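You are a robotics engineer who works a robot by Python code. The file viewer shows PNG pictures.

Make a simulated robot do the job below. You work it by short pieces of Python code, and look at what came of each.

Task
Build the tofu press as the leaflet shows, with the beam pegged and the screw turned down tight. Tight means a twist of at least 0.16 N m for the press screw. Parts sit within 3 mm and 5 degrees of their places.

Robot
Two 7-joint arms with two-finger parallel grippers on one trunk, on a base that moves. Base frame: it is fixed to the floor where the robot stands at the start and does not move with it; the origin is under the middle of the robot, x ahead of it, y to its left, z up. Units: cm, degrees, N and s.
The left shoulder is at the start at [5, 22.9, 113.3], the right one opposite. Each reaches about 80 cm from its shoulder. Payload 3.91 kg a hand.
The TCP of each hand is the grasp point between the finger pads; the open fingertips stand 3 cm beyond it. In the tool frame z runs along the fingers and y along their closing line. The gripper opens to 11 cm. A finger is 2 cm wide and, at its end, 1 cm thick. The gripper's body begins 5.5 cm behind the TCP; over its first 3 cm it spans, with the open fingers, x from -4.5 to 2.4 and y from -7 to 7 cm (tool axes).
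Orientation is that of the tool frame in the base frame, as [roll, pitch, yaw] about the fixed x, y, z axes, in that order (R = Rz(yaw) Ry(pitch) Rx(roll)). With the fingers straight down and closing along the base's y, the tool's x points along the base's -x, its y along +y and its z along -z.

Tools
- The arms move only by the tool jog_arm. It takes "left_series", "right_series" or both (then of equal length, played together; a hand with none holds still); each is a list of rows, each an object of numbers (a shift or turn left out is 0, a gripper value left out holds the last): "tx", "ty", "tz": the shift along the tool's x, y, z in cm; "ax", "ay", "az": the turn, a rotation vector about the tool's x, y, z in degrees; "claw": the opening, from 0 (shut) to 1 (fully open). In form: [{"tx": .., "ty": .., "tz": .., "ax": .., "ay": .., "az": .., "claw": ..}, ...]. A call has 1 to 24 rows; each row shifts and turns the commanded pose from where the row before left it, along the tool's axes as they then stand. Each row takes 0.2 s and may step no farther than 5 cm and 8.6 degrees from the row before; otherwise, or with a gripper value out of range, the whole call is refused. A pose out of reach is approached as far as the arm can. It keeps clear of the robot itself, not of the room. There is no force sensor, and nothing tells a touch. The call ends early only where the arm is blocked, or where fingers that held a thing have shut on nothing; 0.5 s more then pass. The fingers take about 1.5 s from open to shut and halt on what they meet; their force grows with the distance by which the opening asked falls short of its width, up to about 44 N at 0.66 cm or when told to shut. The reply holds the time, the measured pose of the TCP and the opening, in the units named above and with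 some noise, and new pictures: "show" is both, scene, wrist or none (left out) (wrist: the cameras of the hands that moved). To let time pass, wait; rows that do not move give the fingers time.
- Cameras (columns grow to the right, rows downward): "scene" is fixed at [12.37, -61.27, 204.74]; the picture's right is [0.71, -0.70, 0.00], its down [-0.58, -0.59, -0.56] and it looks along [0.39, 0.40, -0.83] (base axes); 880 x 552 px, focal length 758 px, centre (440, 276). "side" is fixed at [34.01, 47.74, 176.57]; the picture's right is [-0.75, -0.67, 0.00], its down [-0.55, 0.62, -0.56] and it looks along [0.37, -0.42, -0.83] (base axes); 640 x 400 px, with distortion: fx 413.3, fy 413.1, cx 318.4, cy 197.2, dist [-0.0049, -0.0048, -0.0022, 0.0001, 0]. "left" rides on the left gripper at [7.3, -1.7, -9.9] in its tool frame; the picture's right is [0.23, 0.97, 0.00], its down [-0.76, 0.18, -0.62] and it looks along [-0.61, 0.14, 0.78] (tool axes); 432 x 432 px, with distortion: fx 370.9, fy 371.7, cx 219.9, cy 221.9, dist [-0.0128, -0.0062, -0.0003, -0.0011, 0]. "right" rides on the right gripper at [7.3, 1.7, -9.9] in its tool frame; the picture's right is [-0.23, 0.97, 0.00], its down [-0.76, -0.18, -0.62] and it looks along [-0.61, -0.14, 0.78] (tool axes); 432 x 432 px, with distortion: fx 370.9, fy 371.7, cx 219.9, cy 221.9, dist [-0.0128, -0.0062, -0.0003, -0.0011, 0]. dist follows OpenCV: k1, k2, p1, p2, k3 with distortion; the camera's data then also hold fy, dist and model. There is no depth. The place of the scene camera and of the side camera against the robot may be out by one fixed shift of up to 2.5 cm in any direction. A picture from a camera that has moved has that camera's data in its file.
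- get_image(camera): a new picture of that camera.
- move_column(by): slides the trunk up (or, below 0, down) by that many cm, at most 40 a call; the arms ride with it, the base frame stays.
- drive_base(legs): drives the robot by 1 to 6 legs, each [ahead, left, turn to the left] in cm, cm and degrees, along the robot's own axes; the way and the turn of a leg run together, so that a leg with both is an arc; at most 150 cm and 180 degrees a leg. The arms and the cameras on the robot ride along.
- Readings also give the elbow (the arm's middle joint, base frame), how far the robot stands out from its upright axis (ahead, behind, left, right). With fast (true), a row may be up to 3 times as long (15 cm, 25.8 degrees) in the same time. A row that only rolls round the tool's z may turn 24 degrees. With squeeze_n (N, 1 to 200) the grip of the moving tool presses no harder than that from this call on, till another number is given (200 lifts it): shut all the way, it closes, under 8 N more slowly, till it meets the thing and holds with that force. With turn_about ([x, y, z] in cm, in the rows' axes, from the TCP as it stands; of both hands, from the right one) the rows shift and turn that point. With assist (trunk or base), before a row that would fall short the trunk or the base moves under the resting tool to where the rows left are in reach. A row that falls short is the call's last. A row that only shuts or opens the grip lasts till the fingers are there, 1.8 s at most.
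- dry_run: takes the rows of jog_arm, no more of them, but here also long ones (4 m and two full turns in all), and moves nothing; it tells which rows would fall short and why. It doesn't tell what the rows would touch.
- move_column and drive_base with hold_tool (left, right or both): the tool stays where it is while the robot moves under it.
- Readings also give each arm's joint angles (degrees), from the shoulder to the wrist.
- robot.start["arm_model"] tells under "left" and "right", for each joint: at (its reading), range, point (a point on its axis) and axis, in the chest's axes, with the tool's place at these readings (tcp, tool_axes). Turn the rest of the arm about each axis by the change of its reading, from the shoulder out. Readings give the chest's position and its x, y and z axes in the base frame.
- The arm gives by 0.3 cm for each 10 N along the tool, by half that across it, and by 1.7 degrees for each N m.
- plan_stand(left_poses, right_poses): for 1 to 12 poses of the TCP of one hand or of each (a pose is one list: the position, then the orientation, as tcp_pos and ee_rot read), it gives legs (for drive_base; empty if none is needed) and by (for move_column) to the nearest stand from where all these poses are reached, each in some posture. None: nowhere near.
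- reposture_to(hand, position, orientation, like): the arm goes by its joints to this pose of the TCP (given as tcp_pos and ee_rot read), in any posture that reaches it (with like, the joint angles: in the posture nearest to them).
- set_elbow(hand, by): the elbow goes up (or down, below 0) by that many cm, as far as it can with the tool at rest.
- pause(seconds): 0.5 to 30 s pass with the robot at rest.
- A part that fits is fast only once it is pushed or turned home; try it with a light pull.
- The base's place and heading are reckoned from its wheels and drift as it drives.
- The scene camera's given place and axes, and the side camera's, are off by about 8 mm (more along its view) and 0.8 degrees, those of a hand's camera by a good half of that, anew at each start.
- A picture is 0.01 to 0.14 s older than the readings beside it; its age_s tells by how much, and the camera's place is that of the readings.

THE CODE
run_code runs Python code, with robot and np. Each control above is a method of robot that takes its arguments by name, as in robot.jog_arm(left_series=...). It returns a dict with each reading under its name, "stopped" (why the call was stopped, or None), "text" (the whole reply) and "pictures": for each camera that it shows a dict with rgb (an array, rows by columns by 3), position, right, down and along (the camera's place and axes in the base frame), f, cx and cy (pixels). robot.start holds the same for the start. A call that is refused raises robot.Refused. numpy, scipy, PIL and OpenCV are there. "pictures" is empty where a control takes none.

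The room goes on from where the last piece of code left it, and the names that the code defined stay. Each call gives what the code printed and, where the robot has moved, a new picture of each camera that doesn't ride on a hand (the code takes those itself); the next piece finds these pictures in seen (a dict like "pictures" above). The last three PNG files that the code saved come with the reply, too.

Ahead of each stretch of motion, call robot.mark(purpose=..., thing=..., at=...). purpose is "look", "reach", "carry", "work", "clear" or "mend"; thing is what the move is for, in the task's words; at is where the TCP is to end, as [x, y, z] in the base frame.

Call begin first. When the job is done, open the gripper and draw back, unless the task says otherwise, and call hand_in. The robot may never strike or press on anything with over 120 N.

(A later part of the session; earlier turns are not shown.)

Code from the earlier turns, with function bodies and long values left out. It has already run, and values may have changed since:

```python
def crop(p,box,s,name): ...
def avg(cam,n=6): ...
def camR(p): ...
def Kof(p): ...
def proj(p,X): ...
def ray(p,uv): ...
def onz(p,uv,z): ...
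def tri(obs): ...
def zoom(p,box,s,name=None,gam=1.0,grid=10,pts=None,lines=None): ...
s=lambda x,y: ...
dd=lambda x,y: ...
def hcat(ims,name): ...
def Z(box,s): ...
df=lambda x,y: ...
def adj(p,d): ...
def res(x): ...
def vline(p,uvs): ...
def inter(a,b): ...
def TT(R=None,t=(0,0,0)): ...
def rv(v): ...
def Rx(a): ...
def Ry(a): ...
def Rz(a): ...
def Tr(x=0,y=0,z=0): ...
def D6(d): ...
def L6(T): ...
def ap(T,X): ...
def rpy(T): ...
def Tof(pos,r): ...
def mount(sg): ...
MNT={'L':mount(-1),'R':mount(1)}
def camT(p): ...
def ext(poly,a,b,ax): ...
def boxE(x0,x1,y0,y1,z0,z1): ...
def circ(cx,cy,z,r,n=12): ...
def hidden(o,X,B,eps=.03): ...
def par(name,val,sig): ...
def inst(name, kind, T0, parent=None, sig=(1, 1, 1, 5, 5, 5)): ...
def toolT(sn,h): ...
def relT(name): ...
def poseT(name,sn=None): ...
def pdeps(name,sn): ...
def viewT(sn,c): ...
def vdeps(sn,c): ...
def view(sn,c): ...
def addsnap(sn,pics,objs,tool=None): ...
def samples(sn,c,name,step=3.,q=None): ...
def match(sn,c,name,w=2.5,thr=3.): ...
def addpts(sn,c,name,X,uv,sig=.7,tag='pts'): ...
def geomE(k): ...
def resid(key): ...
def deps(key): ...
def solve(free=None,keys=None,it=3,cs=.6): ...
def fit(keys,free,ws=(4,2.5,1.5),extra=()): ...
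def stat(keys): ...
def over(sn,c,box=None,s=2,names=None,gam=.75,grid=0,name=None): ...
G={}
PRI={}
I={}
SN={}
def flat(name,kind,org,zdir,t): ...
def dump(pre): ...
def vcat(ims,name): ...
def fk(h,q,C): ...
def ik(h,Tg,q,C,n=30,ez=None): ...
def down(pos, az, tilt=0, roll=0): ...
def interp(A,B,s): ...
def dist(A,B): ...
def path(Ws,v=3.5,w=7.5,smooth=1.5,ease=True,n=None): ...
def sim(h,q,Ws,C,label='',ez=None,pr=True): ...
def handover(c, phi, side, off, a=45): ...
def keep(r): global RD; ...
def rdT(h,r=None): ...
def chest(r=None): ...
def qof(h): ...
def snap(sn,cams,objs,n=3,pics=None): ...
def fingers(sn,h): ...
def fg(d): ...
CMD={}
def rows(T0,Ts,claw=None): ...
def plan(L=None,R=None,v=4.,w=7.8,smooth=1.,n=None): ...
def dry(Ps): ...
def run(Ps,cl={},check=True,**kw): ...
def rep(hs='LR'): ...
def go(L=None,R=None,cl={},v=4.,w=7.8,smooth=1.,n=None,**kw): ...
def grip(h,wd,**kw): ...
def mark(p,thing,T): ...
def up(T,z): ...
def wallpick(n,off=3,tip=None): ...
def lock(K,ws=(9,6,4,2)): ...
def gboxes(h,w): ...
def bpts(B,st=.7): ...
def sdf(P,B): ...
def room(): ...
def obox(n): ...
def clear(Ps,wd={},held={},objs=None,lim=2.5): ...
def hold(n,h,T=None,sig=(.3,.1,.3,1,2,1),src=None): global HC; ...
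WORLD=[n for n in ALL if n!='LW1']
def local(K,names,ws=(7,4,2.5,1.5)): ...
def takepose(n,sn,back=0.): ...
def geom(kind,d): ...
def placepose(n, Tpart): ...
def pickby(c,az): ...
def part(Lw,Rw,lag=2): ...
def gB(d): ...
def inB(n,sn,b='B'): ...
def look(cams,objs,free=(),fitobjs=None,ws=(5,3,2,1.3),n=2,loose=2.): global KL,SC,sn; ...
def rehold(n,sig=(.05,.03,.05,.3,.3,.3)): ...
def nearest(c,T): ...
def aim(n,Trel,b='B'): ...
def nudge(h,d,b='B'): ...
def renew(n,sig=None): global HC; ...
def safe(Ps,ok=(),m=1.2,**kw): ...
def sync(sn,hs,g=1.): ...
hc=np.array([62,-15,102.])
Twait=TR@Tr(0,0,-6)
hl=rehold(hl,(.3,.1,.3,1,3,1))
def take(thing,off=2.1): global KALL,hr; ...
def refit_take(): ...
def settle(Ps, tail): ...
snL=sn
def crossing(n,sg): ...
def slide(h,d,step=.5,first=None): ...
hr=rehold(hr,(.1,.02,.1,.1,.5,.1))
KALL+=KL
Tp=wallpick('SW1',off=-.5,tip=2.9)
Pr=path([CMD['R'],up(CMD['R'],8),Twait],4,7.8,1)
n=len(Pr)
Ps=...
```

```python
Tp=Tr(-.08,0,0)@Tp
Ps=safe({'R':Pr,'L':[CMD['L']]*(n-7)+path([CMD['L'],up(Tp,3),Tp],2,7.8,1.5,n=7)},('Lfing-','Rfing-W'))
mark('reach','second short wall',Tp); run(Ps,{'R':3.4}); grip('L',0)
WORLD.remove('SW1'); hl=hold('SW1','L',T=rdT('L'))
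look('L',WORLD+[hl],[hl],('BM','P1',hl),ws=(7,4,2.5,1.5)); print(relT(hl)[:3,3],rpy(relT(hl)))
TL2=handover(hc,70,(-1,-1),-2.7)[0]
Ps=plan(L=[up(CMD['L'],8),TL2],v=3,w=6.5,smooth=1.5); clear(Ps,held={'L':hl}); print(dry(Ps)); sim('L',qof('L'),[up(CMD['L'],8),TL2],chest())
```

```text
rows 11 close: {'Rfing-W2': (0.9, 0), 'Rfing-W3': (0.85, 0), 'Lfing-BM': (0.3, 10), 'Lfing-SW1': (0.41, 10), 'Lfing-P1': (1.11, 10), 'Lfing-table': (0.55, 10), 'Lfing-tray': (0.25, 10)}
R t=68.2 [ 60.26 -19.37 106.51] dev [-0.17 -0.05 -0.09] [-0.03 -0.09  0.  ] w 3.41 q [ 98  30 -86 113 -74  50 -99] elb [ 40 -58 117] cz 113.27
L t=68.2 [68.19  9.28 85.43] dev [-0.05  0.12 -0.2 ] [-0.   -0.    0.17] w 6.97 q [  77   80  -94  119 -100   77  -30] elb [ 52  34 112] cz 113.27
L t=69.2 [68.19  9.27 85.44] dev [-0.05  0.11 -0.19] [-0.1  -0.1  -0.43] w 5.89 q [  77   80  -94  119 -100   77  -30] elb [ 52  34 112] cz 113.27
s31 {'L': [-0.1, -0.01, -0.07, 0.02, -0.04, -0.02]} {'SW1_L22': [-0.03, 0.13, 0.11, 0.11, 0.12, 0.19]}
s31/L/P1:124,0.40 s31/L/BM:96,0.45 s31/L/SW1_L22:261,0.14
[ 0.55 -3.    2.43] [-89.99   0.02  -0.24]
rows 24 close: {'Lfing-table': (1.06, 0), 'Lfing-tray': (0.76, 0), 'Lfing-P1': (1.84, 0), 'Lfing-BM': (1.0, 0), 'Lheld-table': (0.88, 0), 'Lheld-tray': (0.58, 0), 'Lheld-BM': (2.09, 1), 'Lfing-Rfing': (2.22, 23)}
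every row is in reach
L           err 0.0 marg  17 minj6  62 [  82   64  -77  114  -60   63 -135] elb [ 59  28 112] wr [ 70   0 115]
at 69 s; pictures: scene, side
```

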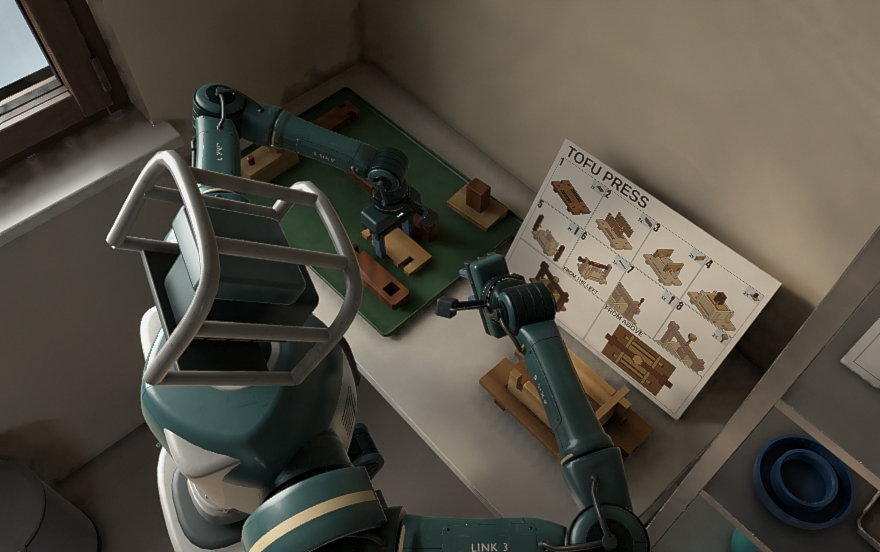

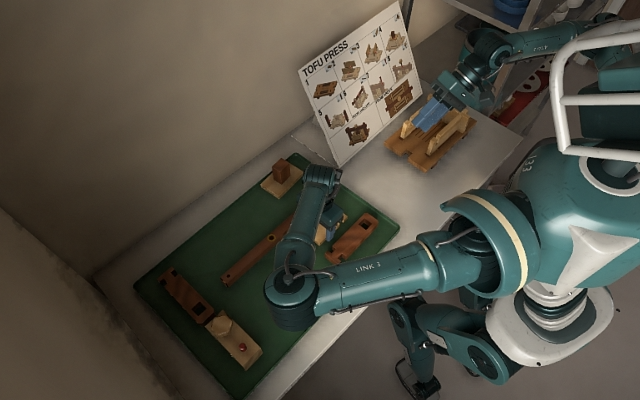

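```python
KALL+=KL
mark('carry','second short wall',TL2); run(Ps); hl=rehold(hl,(.3,.1,.3,1,3,1))
look('LR',WORLD+[hl],[hl],('B','W1','W2','W3','BM',hl),ws=(7,4,2.5,1.5))
hcat([over(sn,h) for h in 'LR'],'a.png')
```

```text
L t=74.4 [ 65.7  -12.21 101.5 ] dev [-0.18  0.03 -0.18] [ 0.28 -0.1  -0.4 ] w 5.89 q [  84   64  -79  115  -60   62 -136] elb [ 58  28 112] cz 113.25
s32 {'L': [-0.04, 0.02, -0.01, -0.01, 0.06, -0.05], 'R': [0.12, 0.04, 0.01, 0.01, -0.06, -0.01]} {'SW1_L23': [0.03, -0.0, 0.03, -0.21, -0.15, 0.07]}
s32/L/B:121,0.21 s32/L/W1:33,0.53 s32/L/W2:46,0.22 s32/L/W3:80,0.29 s32/L/SW1_L23:262,0.19 s32/R/BM:61,0.21 s32/R/B:49,0.29 s32/R/W1:47,0.62 s32/R/SW1_L23:170,0.12
at 74 s; pictures: scene, side, a.png
```

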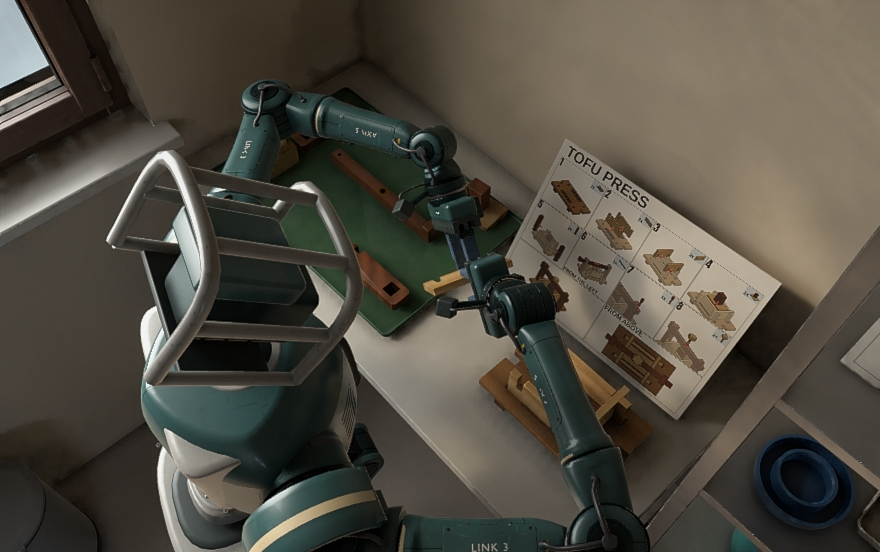

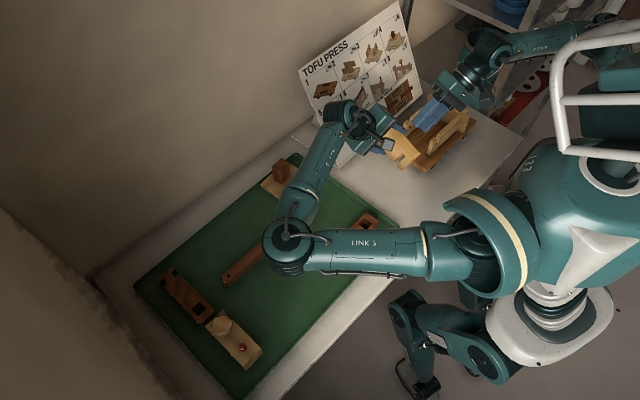

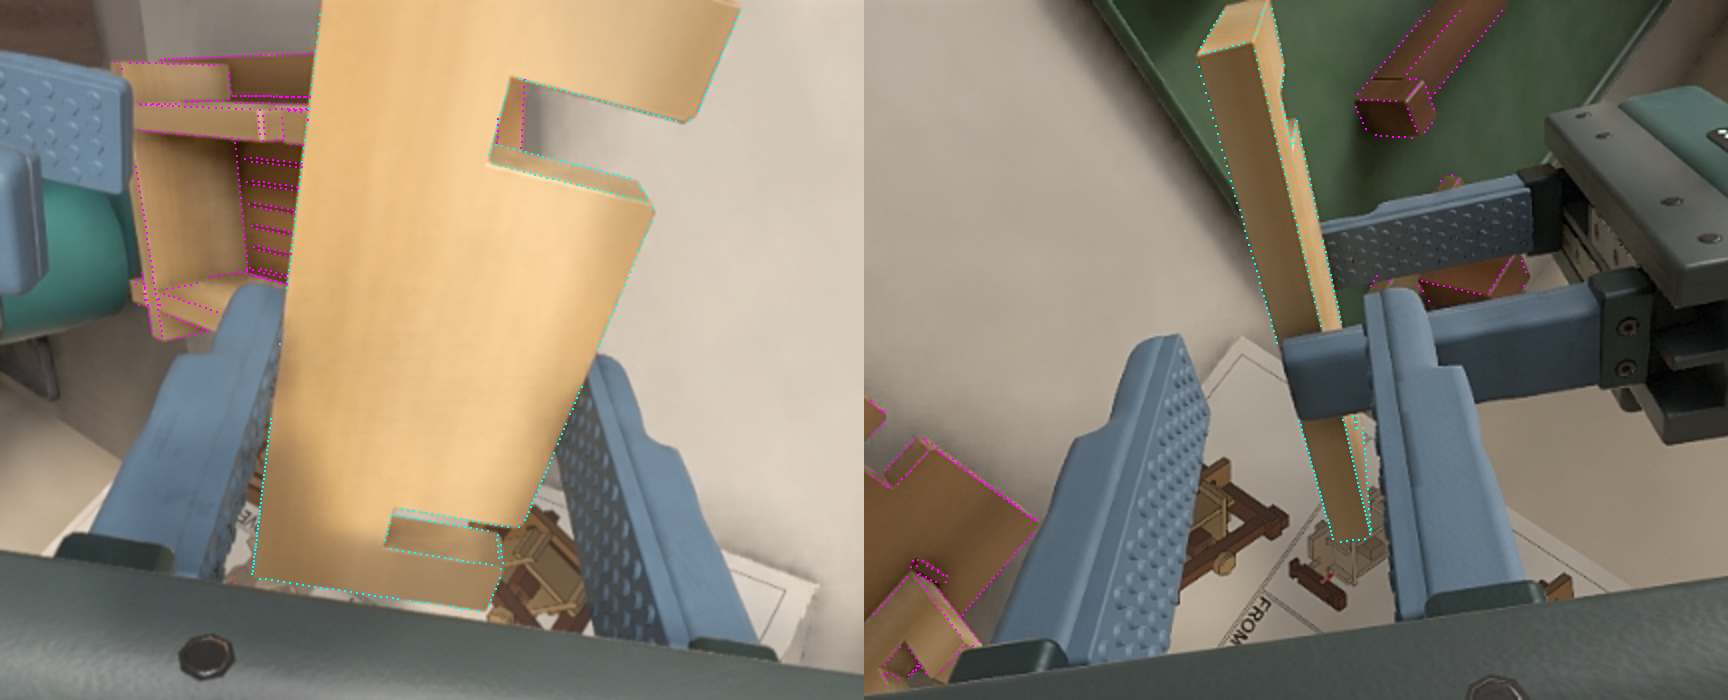

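```python
take('second short wall'); refit_take()
def stand(n,T0,sig):
    I[n]['T0']=T0; par('p:'+n,np.zeros(6),sig)
stand('W1',Tr(4.62,-.05,.01)@Rz(-90.2),(.08,.08,.01,.02,.15,.3)); stand('W2',Tr(-4.62,0,.01)@Rz(-90.2),(.08,.08,.01,.02,.15,.3)); stand('W3',Tr(-.04,-6.17,5.99)@Rz(-.3)@Rx(180),(.08,.08,.01,.15,.02,.4))
solve(it=2); fit([k for k in KALL if k[0] in ('s30','s32',sn)],[],(1.5,)); solve(it=2)
for w_ in ('W1','W2','W3'): inB(w_,sn)
print(stat(KL)); print(relT(hr)[:3,3],rpy(relT(hr))); dump(('d:F','c:L','c:R','p:B'))
hcat([over(sn,h) for h in 'LR'],'a.png')
```

```text
rows 5 close: {'Rfing-Lfing': (0.71, 1), 'Rfing-Lheld': (1.07, 4), 'Rbody-Lbody': (1.86, 4)}
R t=75.6 [ 61.95 -14.96 101.89] dev [ 0.09  0.01 -0.08] [ 0.1  -0.08  0.28] w 3.41 q [ 94  22 -90 109 -83  44 -95] elb [ 43 -55 115] cz 113.25
R t=76.4 [ 61.93 -15.   101.88] dev [ 0.07 -0.03 -0.09] [ 0.1  -0.08  0.28] w 1.13 q [ 94  22 -90 109 -83  44 -95] elb [ 43 -55 115] cz 113.25
L t=77.0 [ 65.75 -12.25 101.62] dev [-0.03  0.01 -0.01] [0.04 0.02 0.04] w 6.98 q [  84   64  -79  115  -60   62 -136] elb [ 58  28 112] cz 113.25
s33 {'L': [-0.01, 0.07, -0.0, -0.02, 0.03, -0.05], 'R': [0.01, 0.02, -0.09, 0.01, -0.07, -0.01]} {'SW1_R24': [-0.06, -0.05, 0.08, -0.13, 0.26, -0.12]}
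s33/L/B:47,0.21 s33/L/W1:11,0.52 s33/L/W2:5,0.32 s33/L/W3:33,0.24 s33/L/SW1_R24:263,0.18 s33/R/BM:81,0.18 s33/R/B:38,0.10 s33/R/SW1_R24:124,0.17
[-2.08  0.01  0.02] [-0.01  0.09  0.1 ]
s33/L/B:47,0.20 s33/L/W1:11,0.53 s33/L/W2:5,0.32 s33/L/W3:33,0.24 s33/L/SW1_R24:264,0.19 s33/R/BM:81,0.18 s33/R/B:38,0.12 s33/R/SW1_R24:124,0.18 [-2.08  0.01  0.  ] [0.01 0.09 0.1 ]
W1 in board frame [ 4.58 -0.06  0.01] [  0.02   0.   -90.17]
W2 in board frame [-4.64  0.01  0.  ] [  0.     0.   -90.26]
W3 in board frame [-0.1  -6.18  5.99] [-179.99   -0.     -0.46]
s33/L/B:48,0.20 s33/L/W1:8,0.21 s33/L/W2:21,0.21 s33/L/W3:34,0.22 s33/L/SW1_R24:265,0.17 s33/R/BM:80,0.16 s33/R/B:38,0.12 s33/R/SW1_R24:125,0.16
[-2.07  0.01 -0.02] [0.05 0.11 0.1 ]
c:L [-0.   -0.29 -0.94  0.29  0.88  0.09] +- [0.02 0.02 0.03 0.03 0.03 0.03]
c:R [ 0.55 -0.34  0.06  0.24 -0.31 -0.4 ] +- [0.01 0.02 0.02 0.03 0.03 0.02]
d:F [ 7.07 10.66  1.25  2.99  3.77  6.93] +- [0.04 0.04 0.03 0.04 0.03 0.04]
p:BM [-0.61  0.52  0.    0.    0.   -0.13] +- [0.02 0.03 0.   0.   0.   0.04]
p:B [ 0.01  0.02  0.    0.    0.   -0.02] +- [0.01 0.01 0.   0.   0.   0.03]
d:FG [ 1.    1.    2.91  0.07  0.08 -0.  ] +- [0.01 0.01 0.03 0.01 0.01 0.01]
p:B~12 [-0.64  0.46 -0.1   0.    0.    0.09] +- [0.02 0.02 0.02 0.   0.   0.03]
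at 77 s; pictures: scene, side, a.png
```

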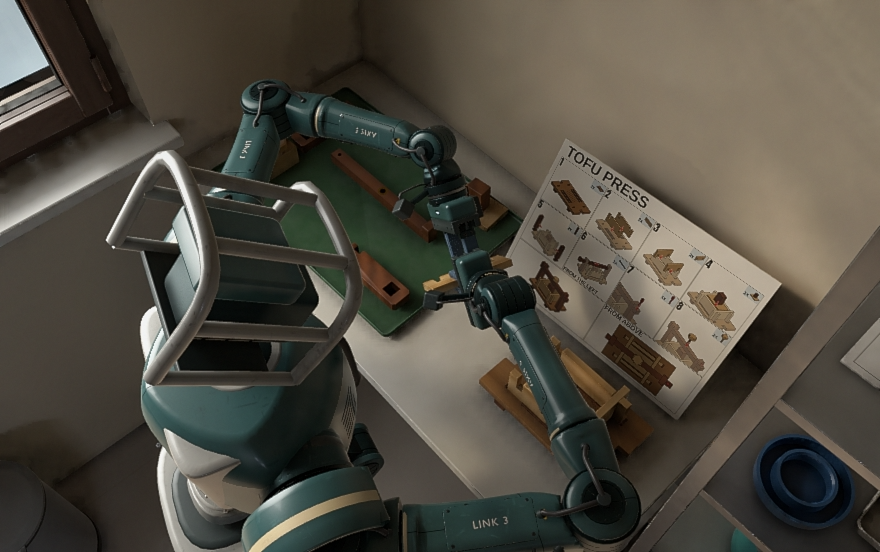

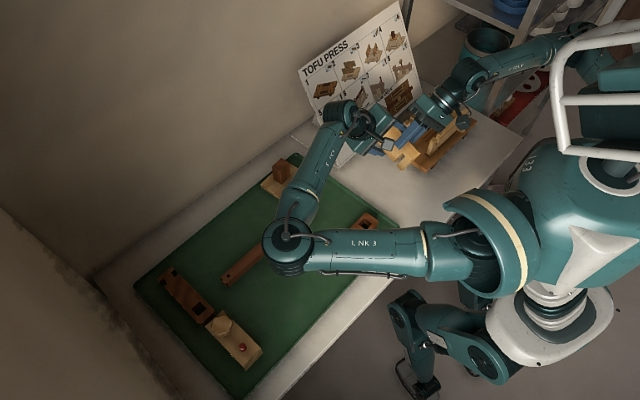

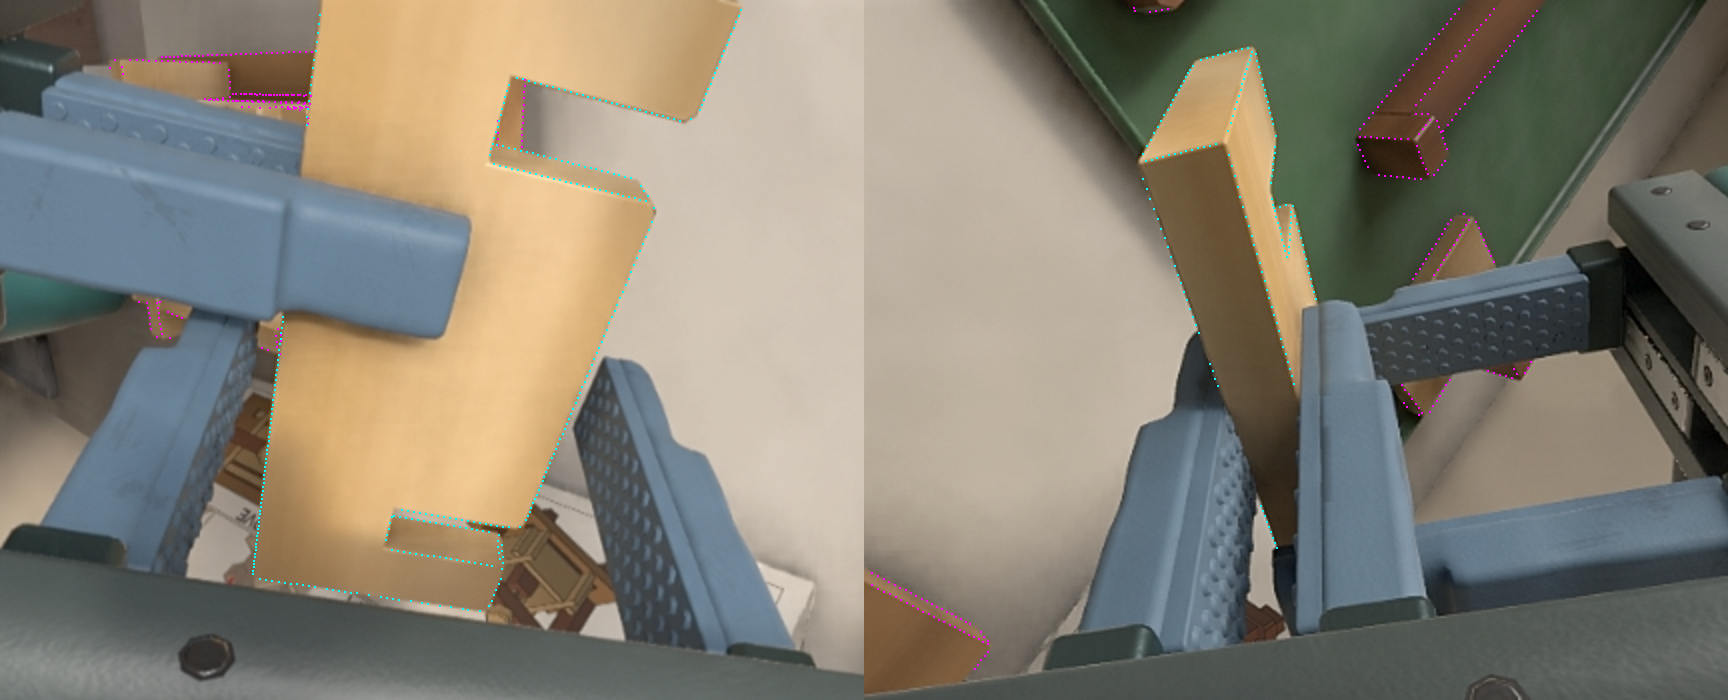

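```python
sync(sn,'LR',.6); SWL=Tr(0,6.07,6)@Rz(-.3)@Rx(180)
Tpl=pickby(placepose(hr,poseT('B')@SWL),178)
def fpick(): T=poseT('F'); return down(ap(T,[0,0,6.95]),rpy(T)[2]-90)
Lh=up(fpick(),4.5)
Ps=part([CMD['L']@Tr(0,0,-6),Tr(-2,3,5)@Lh,Lh],[up(Tpl,10),up(Tpl,7.1)],lag=3); Ps=settle(Ps,{'R':[up(Tpl,6.8),up(Tpl,6.6)]})
safe(Ps,('Lfing-R','-Lfing','Rheld-W'),held={'R':hr},lim=3.5)
n=len(Ps['L'])
mark('carry','second short wall',Tpl); run(Ps,{'L':[None]*6+[4.8]*(n-6)})
hr=rehold(hr,(.03,.02,.03,.1,.15,.1)); look('LR',WORLD+[hr],[hr]); snL=sn; KALL+=KL; solve(it=2); fit(KL,[],(1.3,)); solve(it=2)
for n in (hr,'W1','W2'): inB(n,sn)
e=crossing(hr,1); dump(('d:F',))
print(stat(KL)); hcat([over(sn,h) for h in 'LR'],'a.png')
```

```text
rows 23 close: {'Lfing-Rfing': (0.69, 0), 'Lfing-Rbody': (3.41, 0), 'Lfing-Rheld': (0.48, 0), 'Lbody-Rbody': (2.52, 0), 'Rfing-Lfing': (0.69, 0), 'Rbody-Lfing': (3.42, 0), 'Rbody-Lbody': (2.52, 0), 'Rheld-Lfing': (0.48, 0), 'Rheld-W2': (0.73, 22), 'Rheld-W1': (0.73, 22), 'Lfing-F': (2.6, 22)}
L t=82.1 [86.65  4.33 93.9 ] dev [-0.03  0.   -0.06] [-0.09 -0.11 -0.2 ] w 4.8 q [ 92  51 -94  72 -88  88 -46] elb [ 62  22 114] cz 113.26
R t=82.1 [ 63.02 -30.67  97.88] dev [-0.07 -0.01  0.01] [-0.05 -0.18 -0.36] w 1.12 q [ 105   20 -102   95  -77   82 -124] elb [ 44 -53 120] cz 113.26
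s34 {'L': [0.03, -0.07, -0.03, -0.02, -0.03, 0.05], 'R': [0.0, 0.03, 0.0, -0.01, -0.0, 0.03]} {'SW1_R25': [-0.02, -0.0, 0.01, -0.07, 0.19, -0.06]}
s34/L/BM:68,0.32 s34/L/F:166,0.25 s34/R/B:511,0.18 s34/R/W1:81,0.23 s34/R/W2:134,0.21 s34/R/W3:106,0.30 s34/R/SW1_R25:133,0.37
SW1_R25 in board frame [ 0.01  6.05 12.6 ] [179.99  -0.15 179.39]
W1 in board frame [ 4.57 -0.05  0.01] [  0.02   0.   -90.22]
W2 in board frame [-4.64  0.02  0.  ] [  0.02   0.   -90.27]
slot offsets far/near [[0.01, -0.05, 6.58], [0.01, -0.02, 6.61]]
d:F [ 7.07 10.65  1.25  2.98  3.75  6.97] +- [0.03 0.03 0.02 0.02 0.03 0.03]
d:FG [ 1.    1.    2.91  0.07  0.08 -0.01] +- [0.01 0.01 0.03 0.01 0.01 0.01]
s34/L/BM:68,0.29 s34/L/F:148,0.21 s34/R/B:512,0.18 s34/R/W1:80,0.16 s34/R/W2:134,0.21 s34/R/W3:107,0.26 s34/R/SW1_R25:133,0.36
at 82 s; pictures: scene, side, a.png
```

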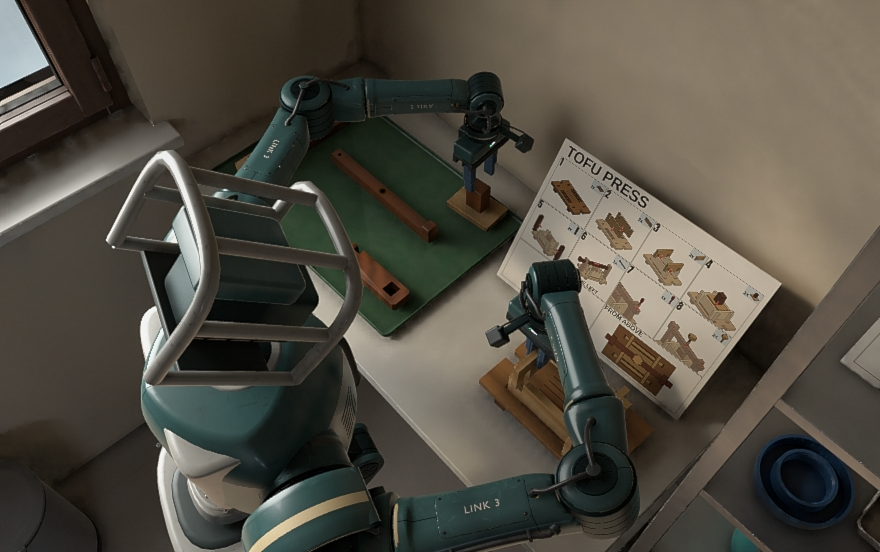

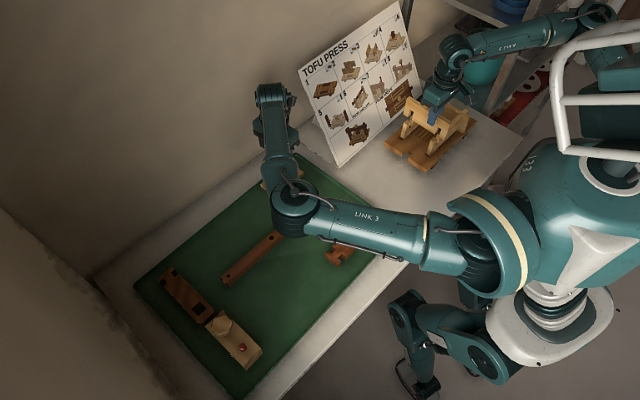

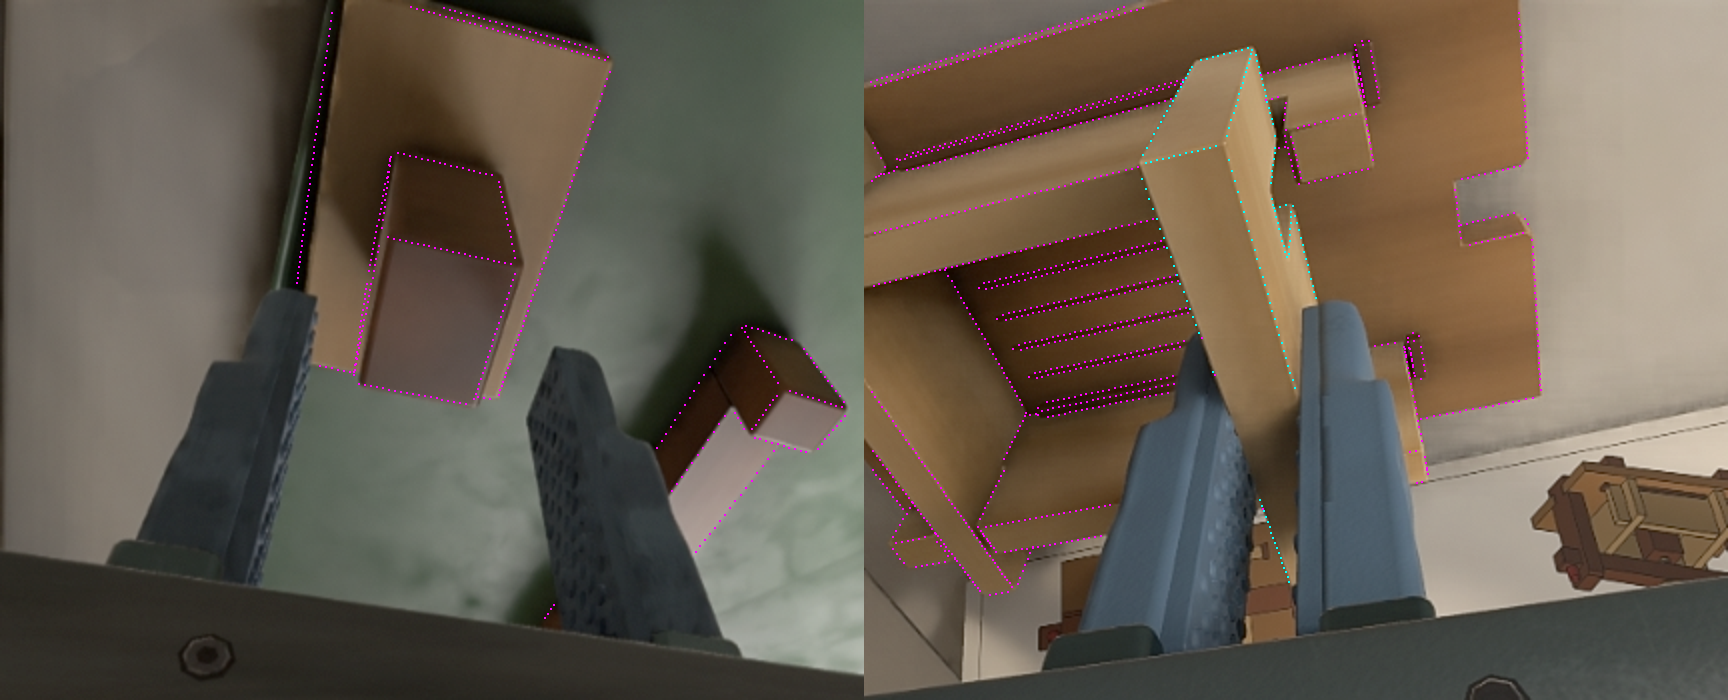

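```python
mark('work','second short wall',Tpl)
slide('R',[0,0,-3.3],.55,[0,.04,0])
look('R',WORLD+[hr],[],('B','W1','W2','W3',hr)); inB(hr,sn); e=crossing(hr,1); KALL+=KL
assert np.abs(e[:2]).max()<.11 and e[2]<3.6
slide('R',[0,0,-e[2]-.02],.45,[-e[0]*.7,-e[1]*.7+.02,0])
hr=rehold(hr,(.1,.02,.1,.1,.5,.1)); look('R',WORLD+[hr],[hr],('B','W1','W2','W3',hr)); inB(hr,sn); e=crossing(hr,1); over(sn,'R',name='a.png')
```

```text
R t=83.6 [ 62.99 -30.7   94.58] dev [-0.1  -0.08  0.01] [-0.05 -0.08 -0.36] w 1.12 q [ 102   19 -104   96  -80   79 -123] elb [ 44 -53 119] cz 113.26
s35 {'R': [0.01, 0.03, 0.0, -0.02, 0.01, 0.09]} {}
s35/R/B:577,0.20 s35/R/W1:76,0.16 s35/R/W2:123,0.27 s35/R/W3:74,0.24 s35/R/SW1_R25:121,0.35
SW1_R25 in board frame [-0.    6.12  9.25] [179.97  -0.19 179.36]
slot offsets far/near [[-0.01, 0.02, 3.23], [-0.01, 0.06, 3.26]]
R t=85.5 [ 63.13 -30.64  91.36] dev [ 0.04 -0.02  0.06] [-0.05 -0.08 -0.26] w 1.12 q [  98   19 -106   95  -83   76 -123] elb [ 44 -53 117] cz 113.26
s36 {'R': [0.08, -0.03, 0.03, -0.05, -0.02, 0.07]} {'SW1_R26': [-0.01, -0.0, 0.04, 0.03, 0.08, 0.02]}
s36/R/B:531,0.21 s36/R/W1:11,0.41 s36/R/W2:153,0.29 s36/R/W3:29,0.28 s36/R/SW1_R26:102,0.49
SW1_R26 in board frame [0.05 6.08 5.92] [-179.99   -0.28  179.39]
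slot offsets far/near [[0.04, -0.02, -0.11], [0.04, 0.01, -0.06]]
at 86 s; pictures: scene, side, a.png
```

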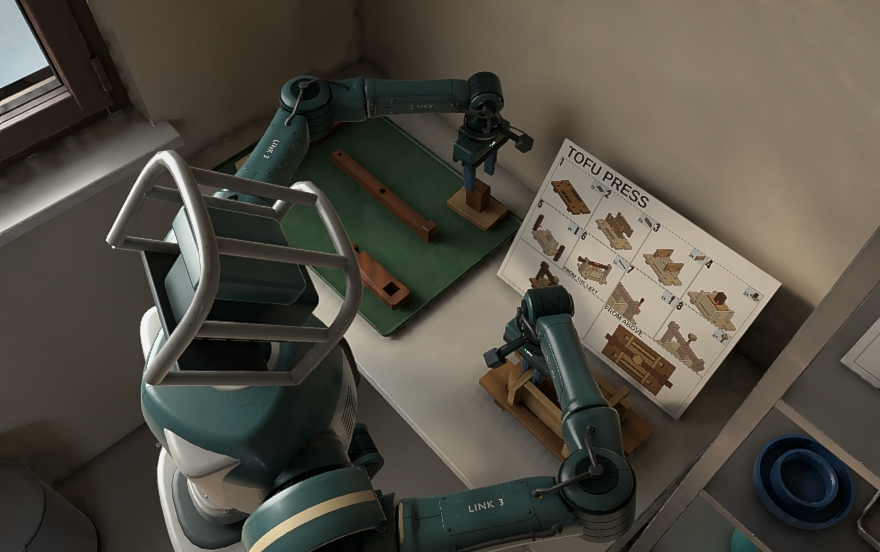

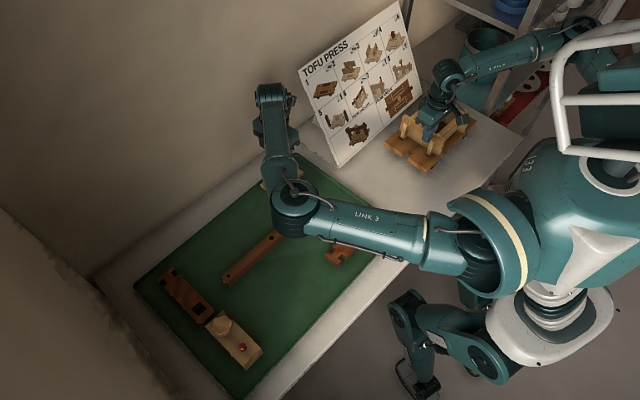

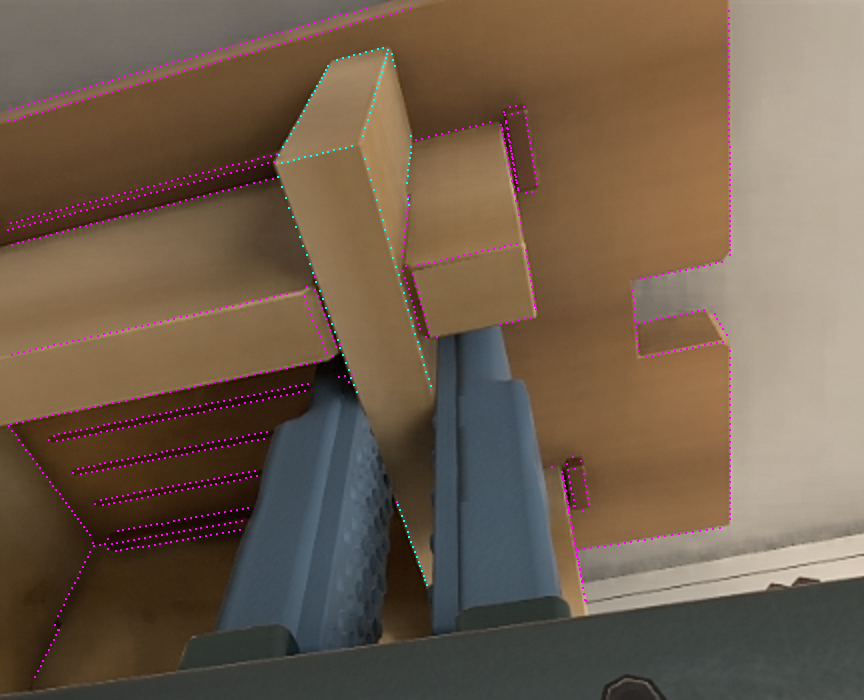

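```python
KALL+=KL
def vcam(h,T):
    q=dict(SN['s1']['pic'][h]); C=T@MNT[h]@D6(G['c:'+h]); q['position']=C[:3,3]; q['right'],q['down'],q['along']=C[:3,:3].T; return q
key=ap(poseT('B'),[[0,-14.5,-1],[0,-12,10.3],[0,-13.9,13],[0,0,12],[0,12,10.3],[0,14.5,-1]])
for pos,az,ti in (((50,-41,97),180,30),((50,-40,96),180,38),((49,-39,96),180,40),((51,-44,96),180,35)):
    T=down(pos,az,ti); q=vcam('R',T); print(pos,az,ti,q['position'],proj(q,key).round().astype(int).tolist()); sim('R',qof('R'),[up(CMD['R'],8),T],chest(),'park')
def drawboxes(sn_,c,h,box,s):
    q=view(sn_,c); T=toolT(sn_,h); L=[]
    for k,B in gboxes(h,11).items():
        for b in B: L+=[(*proj(q,ap(T,np.array(e))),{'fing':'yellow','body':'red','cam':'lime'}[k]) for e in boxE(*b)]
    return zoom(q,box,s,None,.55,0,lines=L)
hcat([drawboxes('s0','S','L',(70,105,225,290),5),drawboxes('s0','D','R',(445,70,575,225),6)],'a.png')
```

```text
(50, -41, 97) 180 30 [ 38.77 -38.7  101.64] [[115, 165], [147, 292], [123, 334], [317, 293], [492, 243], [470, 101]]
R park      err 0.4 marg   0 minj6  68 [ 107   64 -107  144 -114   69 -114] elb [ 24 -66 117] wr [ 41 -41 114]
(50, -40, 96) 180 38 [ 38.23 -37.7   99.03] [[94, 148], [133, 280], [111, 321], [299, 280], [471, 228], [461, 77]]
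R park      err 2.2 marg   0 minj6  68 [  83   64  -88  144 -125   73 -116] elb [ 24 -66 112] wr [ 41 -41 112]
(49, -39, 96) 180 40 [ 37.13 -36.7   98.62] [[87, 148], [126, 276], [105, 315], [284, 275], [448, 226], [442, 78]]
R park      err 3.6 marg   0 minj6  69 [  67   61  -71  144 -126   80 -119] elb [ 25 -65 108] wr [ 41 -40 112]
(51, -44, 96) 180 35 [ 39.4  -41.7   99.65] [[138, 144], [182, 281], [159, 324], [363, 280], [548, 226], [524, 71]]
R park      err 0.0 marg   0 minj6  62 [ 106   71 -112  144 -123   62 -118] elb [ 20 -66 116] wr [ 40 -44 112]
at 86 s; pictures: a.png
```

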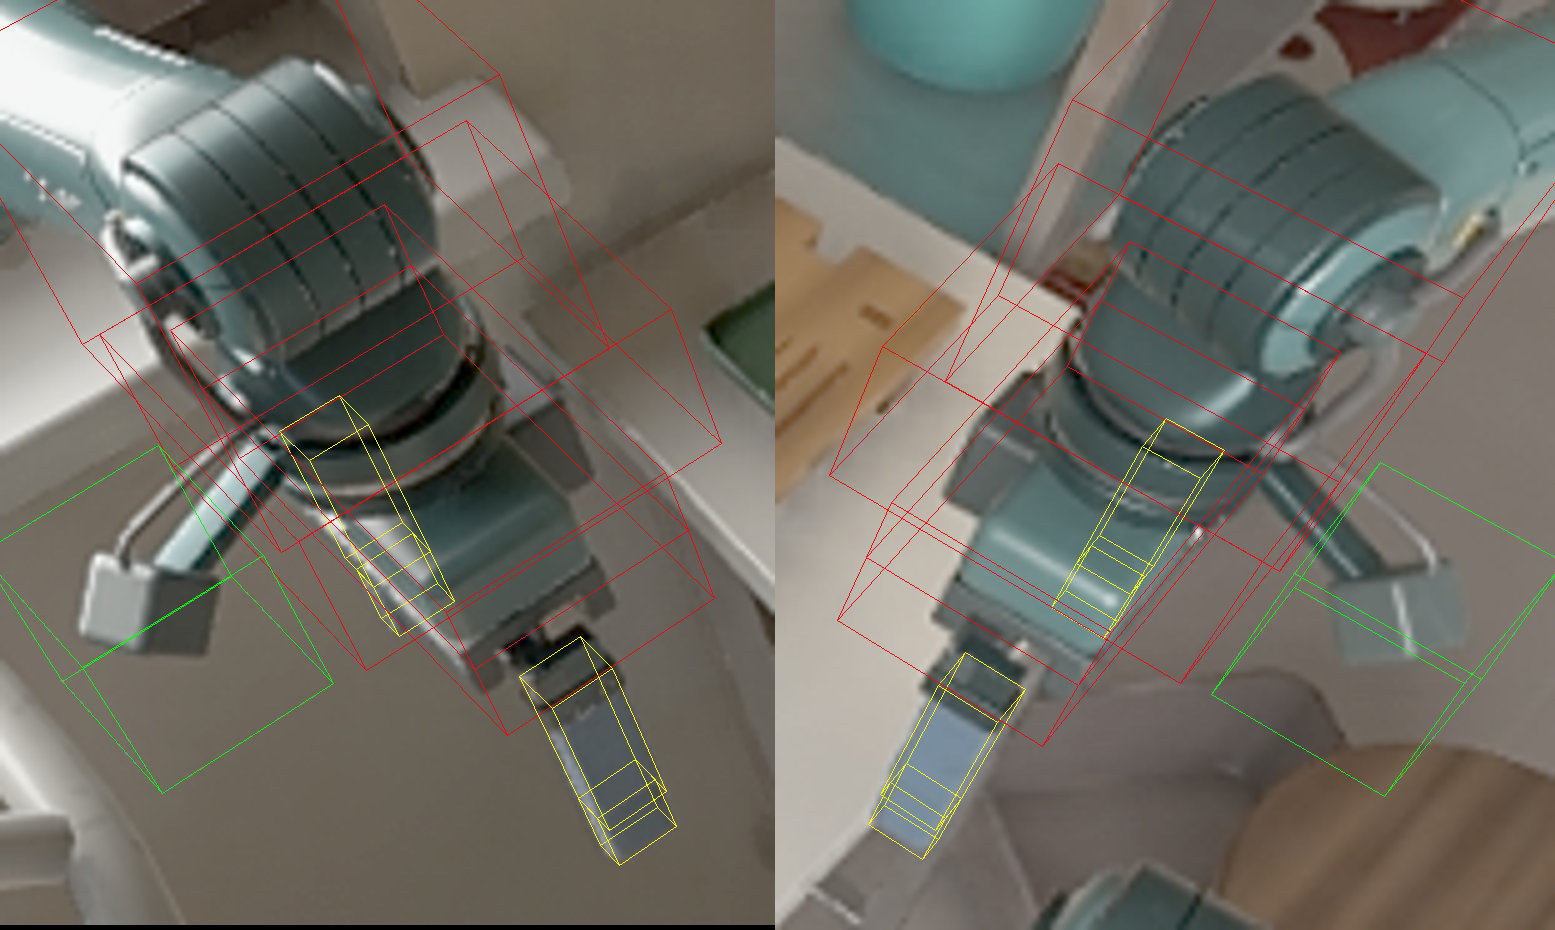

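```python
def gboxes(h,w):
    cy=-1.85 if h=='L' else 1.85; a=w/2
    return {'fing':[(-1,1,a,a+1,.4,2.9),(-1,1,-a-1,-a,.4,2.9),(-1,1,a,a+1.5,-5.5,.4),(-1,1,-a-1.5,-a,-5.5,.4)],
     'body':[(-2.4,2.4,-7,7,-11,-5.5),(-4.7,0,-3,3,-11.5,-5.5),(-4.4,4.4,-4.4,4.4,-24,-11.5)],'cam':[(6.,10,cy-1.8,cy+1.8,-13,-8.9),(4,9,cy-1,cy+1,-14.5,-12)]}
G['d:F'][0]=6.6; PRI['d:F'][0][0]=6.6; G['p:F'][0]-=.1
KFo=[k for k in KALL if k[2]=='F']; fit(KFo,['d:F','p:F','v:s34:L'],(4,2.5,1.5,1.2),extra=[('s34','L','BM')]); print(G['d:F'],stat(KFo),poseT('F')[:3,3])
Tobs=down((53,-45,96),180,27); q=vcam('R',Tobs); print(proj(q,key).round().astype(int).tolist())
inst('W4','SW',Tr(.03,6.08,5.99)@Rz(-.5)@Rx(180),'B',(.08,.08,.03,.15,.1,.4)); WORLD.append('W4')
Rw=[up(CMD['R'],7),Tr(2,4,3)@Tobs,Tobs]
Ps=plan(R=Rw); clear(Ps,wd={'R':3}); print(dry(Ps)); sim('R',qof('R'),Rw,chest(),'park')
hcat([over('s34','L'),over('s0','S',(435,165,515,240),9)],'a.png')
```

```text
[ 6.8  10.64  1.26  2.98  3.78  7.07] s0/S/F:148,0.20 s0/D/F:95,0.16 s1/L/F:70,0.33 s2/R/F:108,0.25 s10/S/F:147,0.20 s10/D/F:63,0.11 s34/L/F:204,0.16 [86.56  4.3  82.51]
[[150, 158], [190, 300], [162, 348], [395, 301], [600, 242], [553, 86]]
rows 9 close: {'Rfing-W2': (0.96, 0), 'Rfing-W4': (0.91, 0)}
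every row is in reach
R park      err 0.0 marg   9 minj6  65 [ 107   65 -110  135 -110   65 -125] elb [ 23 -66 117] wr [ 44 -45 113]
at 86 s; pictures: scene, side, a.png
```

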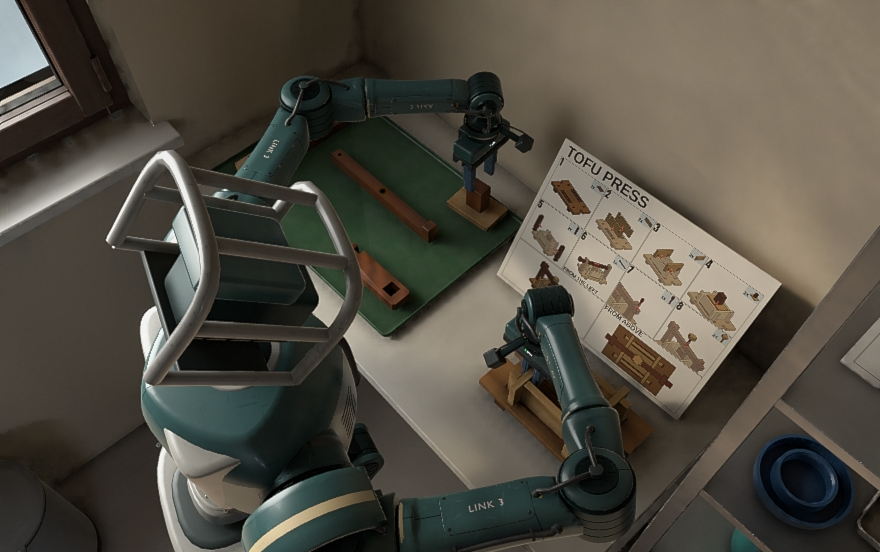

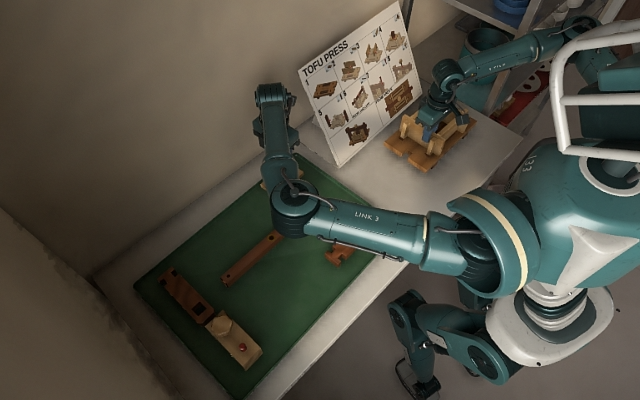

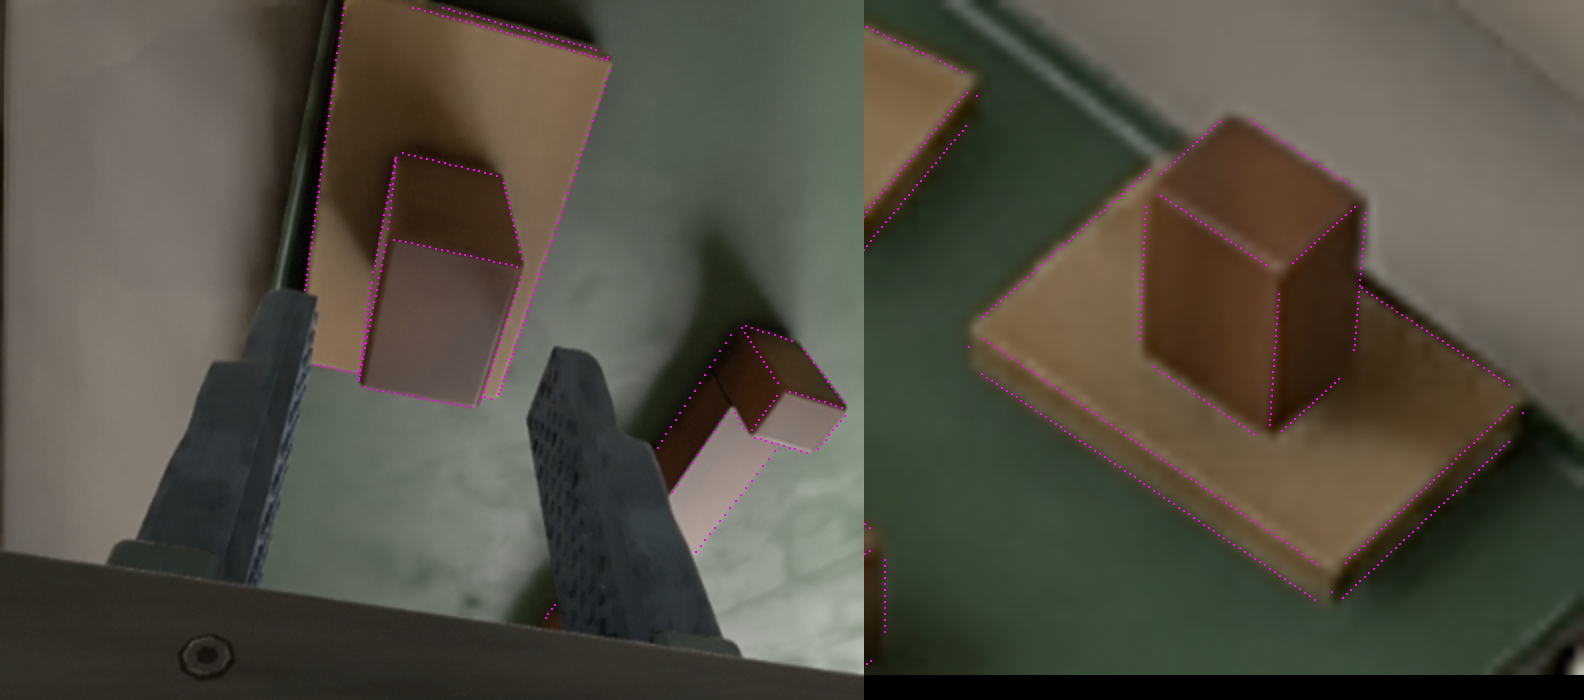

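```python
run({'R':[nudge('R',[0,0,-.25]),nudge('R',[0,0,-.25]),nudge('R',[0,0,0])]})
Tobs=down((53.5,-45.5,96),180,32)
mark('clear','second short wall',Tobs); grip('R',3.0)
sync(snL,'L',.6); Tp=fpick()
Pr=path([CMD['R'],up(CMD['R'],7),Tr(2,4,3)@Tobs,Tobs],3.5,7,1); n=len(Pr)
Ps=safe({'R':Pr,'L':[CMD['L']]*(n-6)+path([CMD['L'],up(Tp,3.2),Tp],2,7.8,1.5,n=6)},('Lfing-F','Rfing-W'))
mark('reach','follower',Tp); run(Ps,{'R':[None]*4+[11]*(n-4)}); grip('L',0)
WORLD.remove('F'); hl=hold('F','L',T=rdT('L'))
for w_ in ('W1','W2','W3'): renew(w_,(.05,.05,.01,.02,.05,.3))
look('LR',WORLD+[hl],[hl,'W1','W2','W3','W4'],ws=(7,4,2.5,1.5)); print(relT(hl)[:3,3],rpy(relT(hl)))
for w_ in ('W1','W2','W3','W4'): inB(w_,sn)
hcat([over(sn,h) for h in 'LR'],'a.png')
```

```text
R t=86.3 [ 63.16 -30.62  91.35] dev [0.07 0.   0.05] [-0.05 -0.18 -0.26] w 1.12 q [  98   19 -106   95  -83   76 -123] elb [ 44 -53 117] cz 113.26
R t=86.9 [ 62.98 -30.61  91.29] dev [-0.11  0.01 -0.01] [-0.05 -0.18 -0.26] w 3.01 q [  98   19 -106   95  -83   76 -123] elb [ 44 -53 117] cz 113.26
rows 11 close: {'Rfing-W2': (0.96, 0), 'Rfing-W4': (0.92, 0), 'Lfing-F': (0.88, 7)}
R t=89.6 [ 53.42 -45.43  96.11] dev [-0.08  0.07  0.11] [-0.25  0.1  -0.26] w 10.97 q [ 107   68 -111  137 -116   62 -124] elb [ 22 -66 117] cz 113.06
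L t=89.6 [86.51  4.22 89.51] dev [-0.05 -0.08  0.05] [-0.09 -0.11  0.28] w 4.8 q [ 87  51 -94  71 -90  83 -45] elb [ 63  22 112] cz 113.06
L t=90.3 [86.47  4.22 89.51] dev [-0.09 -0.08  0.05] [-0.09 -0.21  0.18] w 2.97 q [ 87  51 -94  72 -90  83 -45] elb [ 63  22 112] cz 113.06
s37 {'L': [-0.11, 0.01, -0.02, 0.0, -0.0, -0.0], 'R': [-0.01, -0.07, 0.0, -0.06, 0.04, 0.1]} {'F_L27': [0.16, 0.05, -0.01, 0.29, 0.98, -0.06], 'W1': [0.04, -0.01, 0.0, -0.0, 0.0, 0.05], 'W2': [0.03, 0.0, 0.0, -0.0, 0.0, 0.02], 'W3': [-0.0, 0.02, -0.0, -0.0, -0.01, -0.04], 'W4': [-0.01, 0.01, -0.0, 0.0, 0.0, 0.02]}
s37/L/BM:63,0.19 s37/L/F_L27:240,0.25 s37/R/B:309,0.26 s37/R/W1:80,0.25 s37/R/W2:107,0.33 s37/R/W3:86,0.21
[ 0.07 -0.03  6.99] [179.12   0.09 -89.88]
W1 in board frame [ 4.61 -0.06  0.01] [  0.02  -0.   -90.17]
W2 in board frame [-4.61  0.02  0.01] [  0.02   0.   -90.25]
W3 in board frame [-0.1  -6.15  5.99] [-179.97   -0.01   -0.47]
W4 in board frame [0.02 6.09 5.99] [-180.      0.     -0.48]
at 90 s; pictures: scene, side, a.png
```

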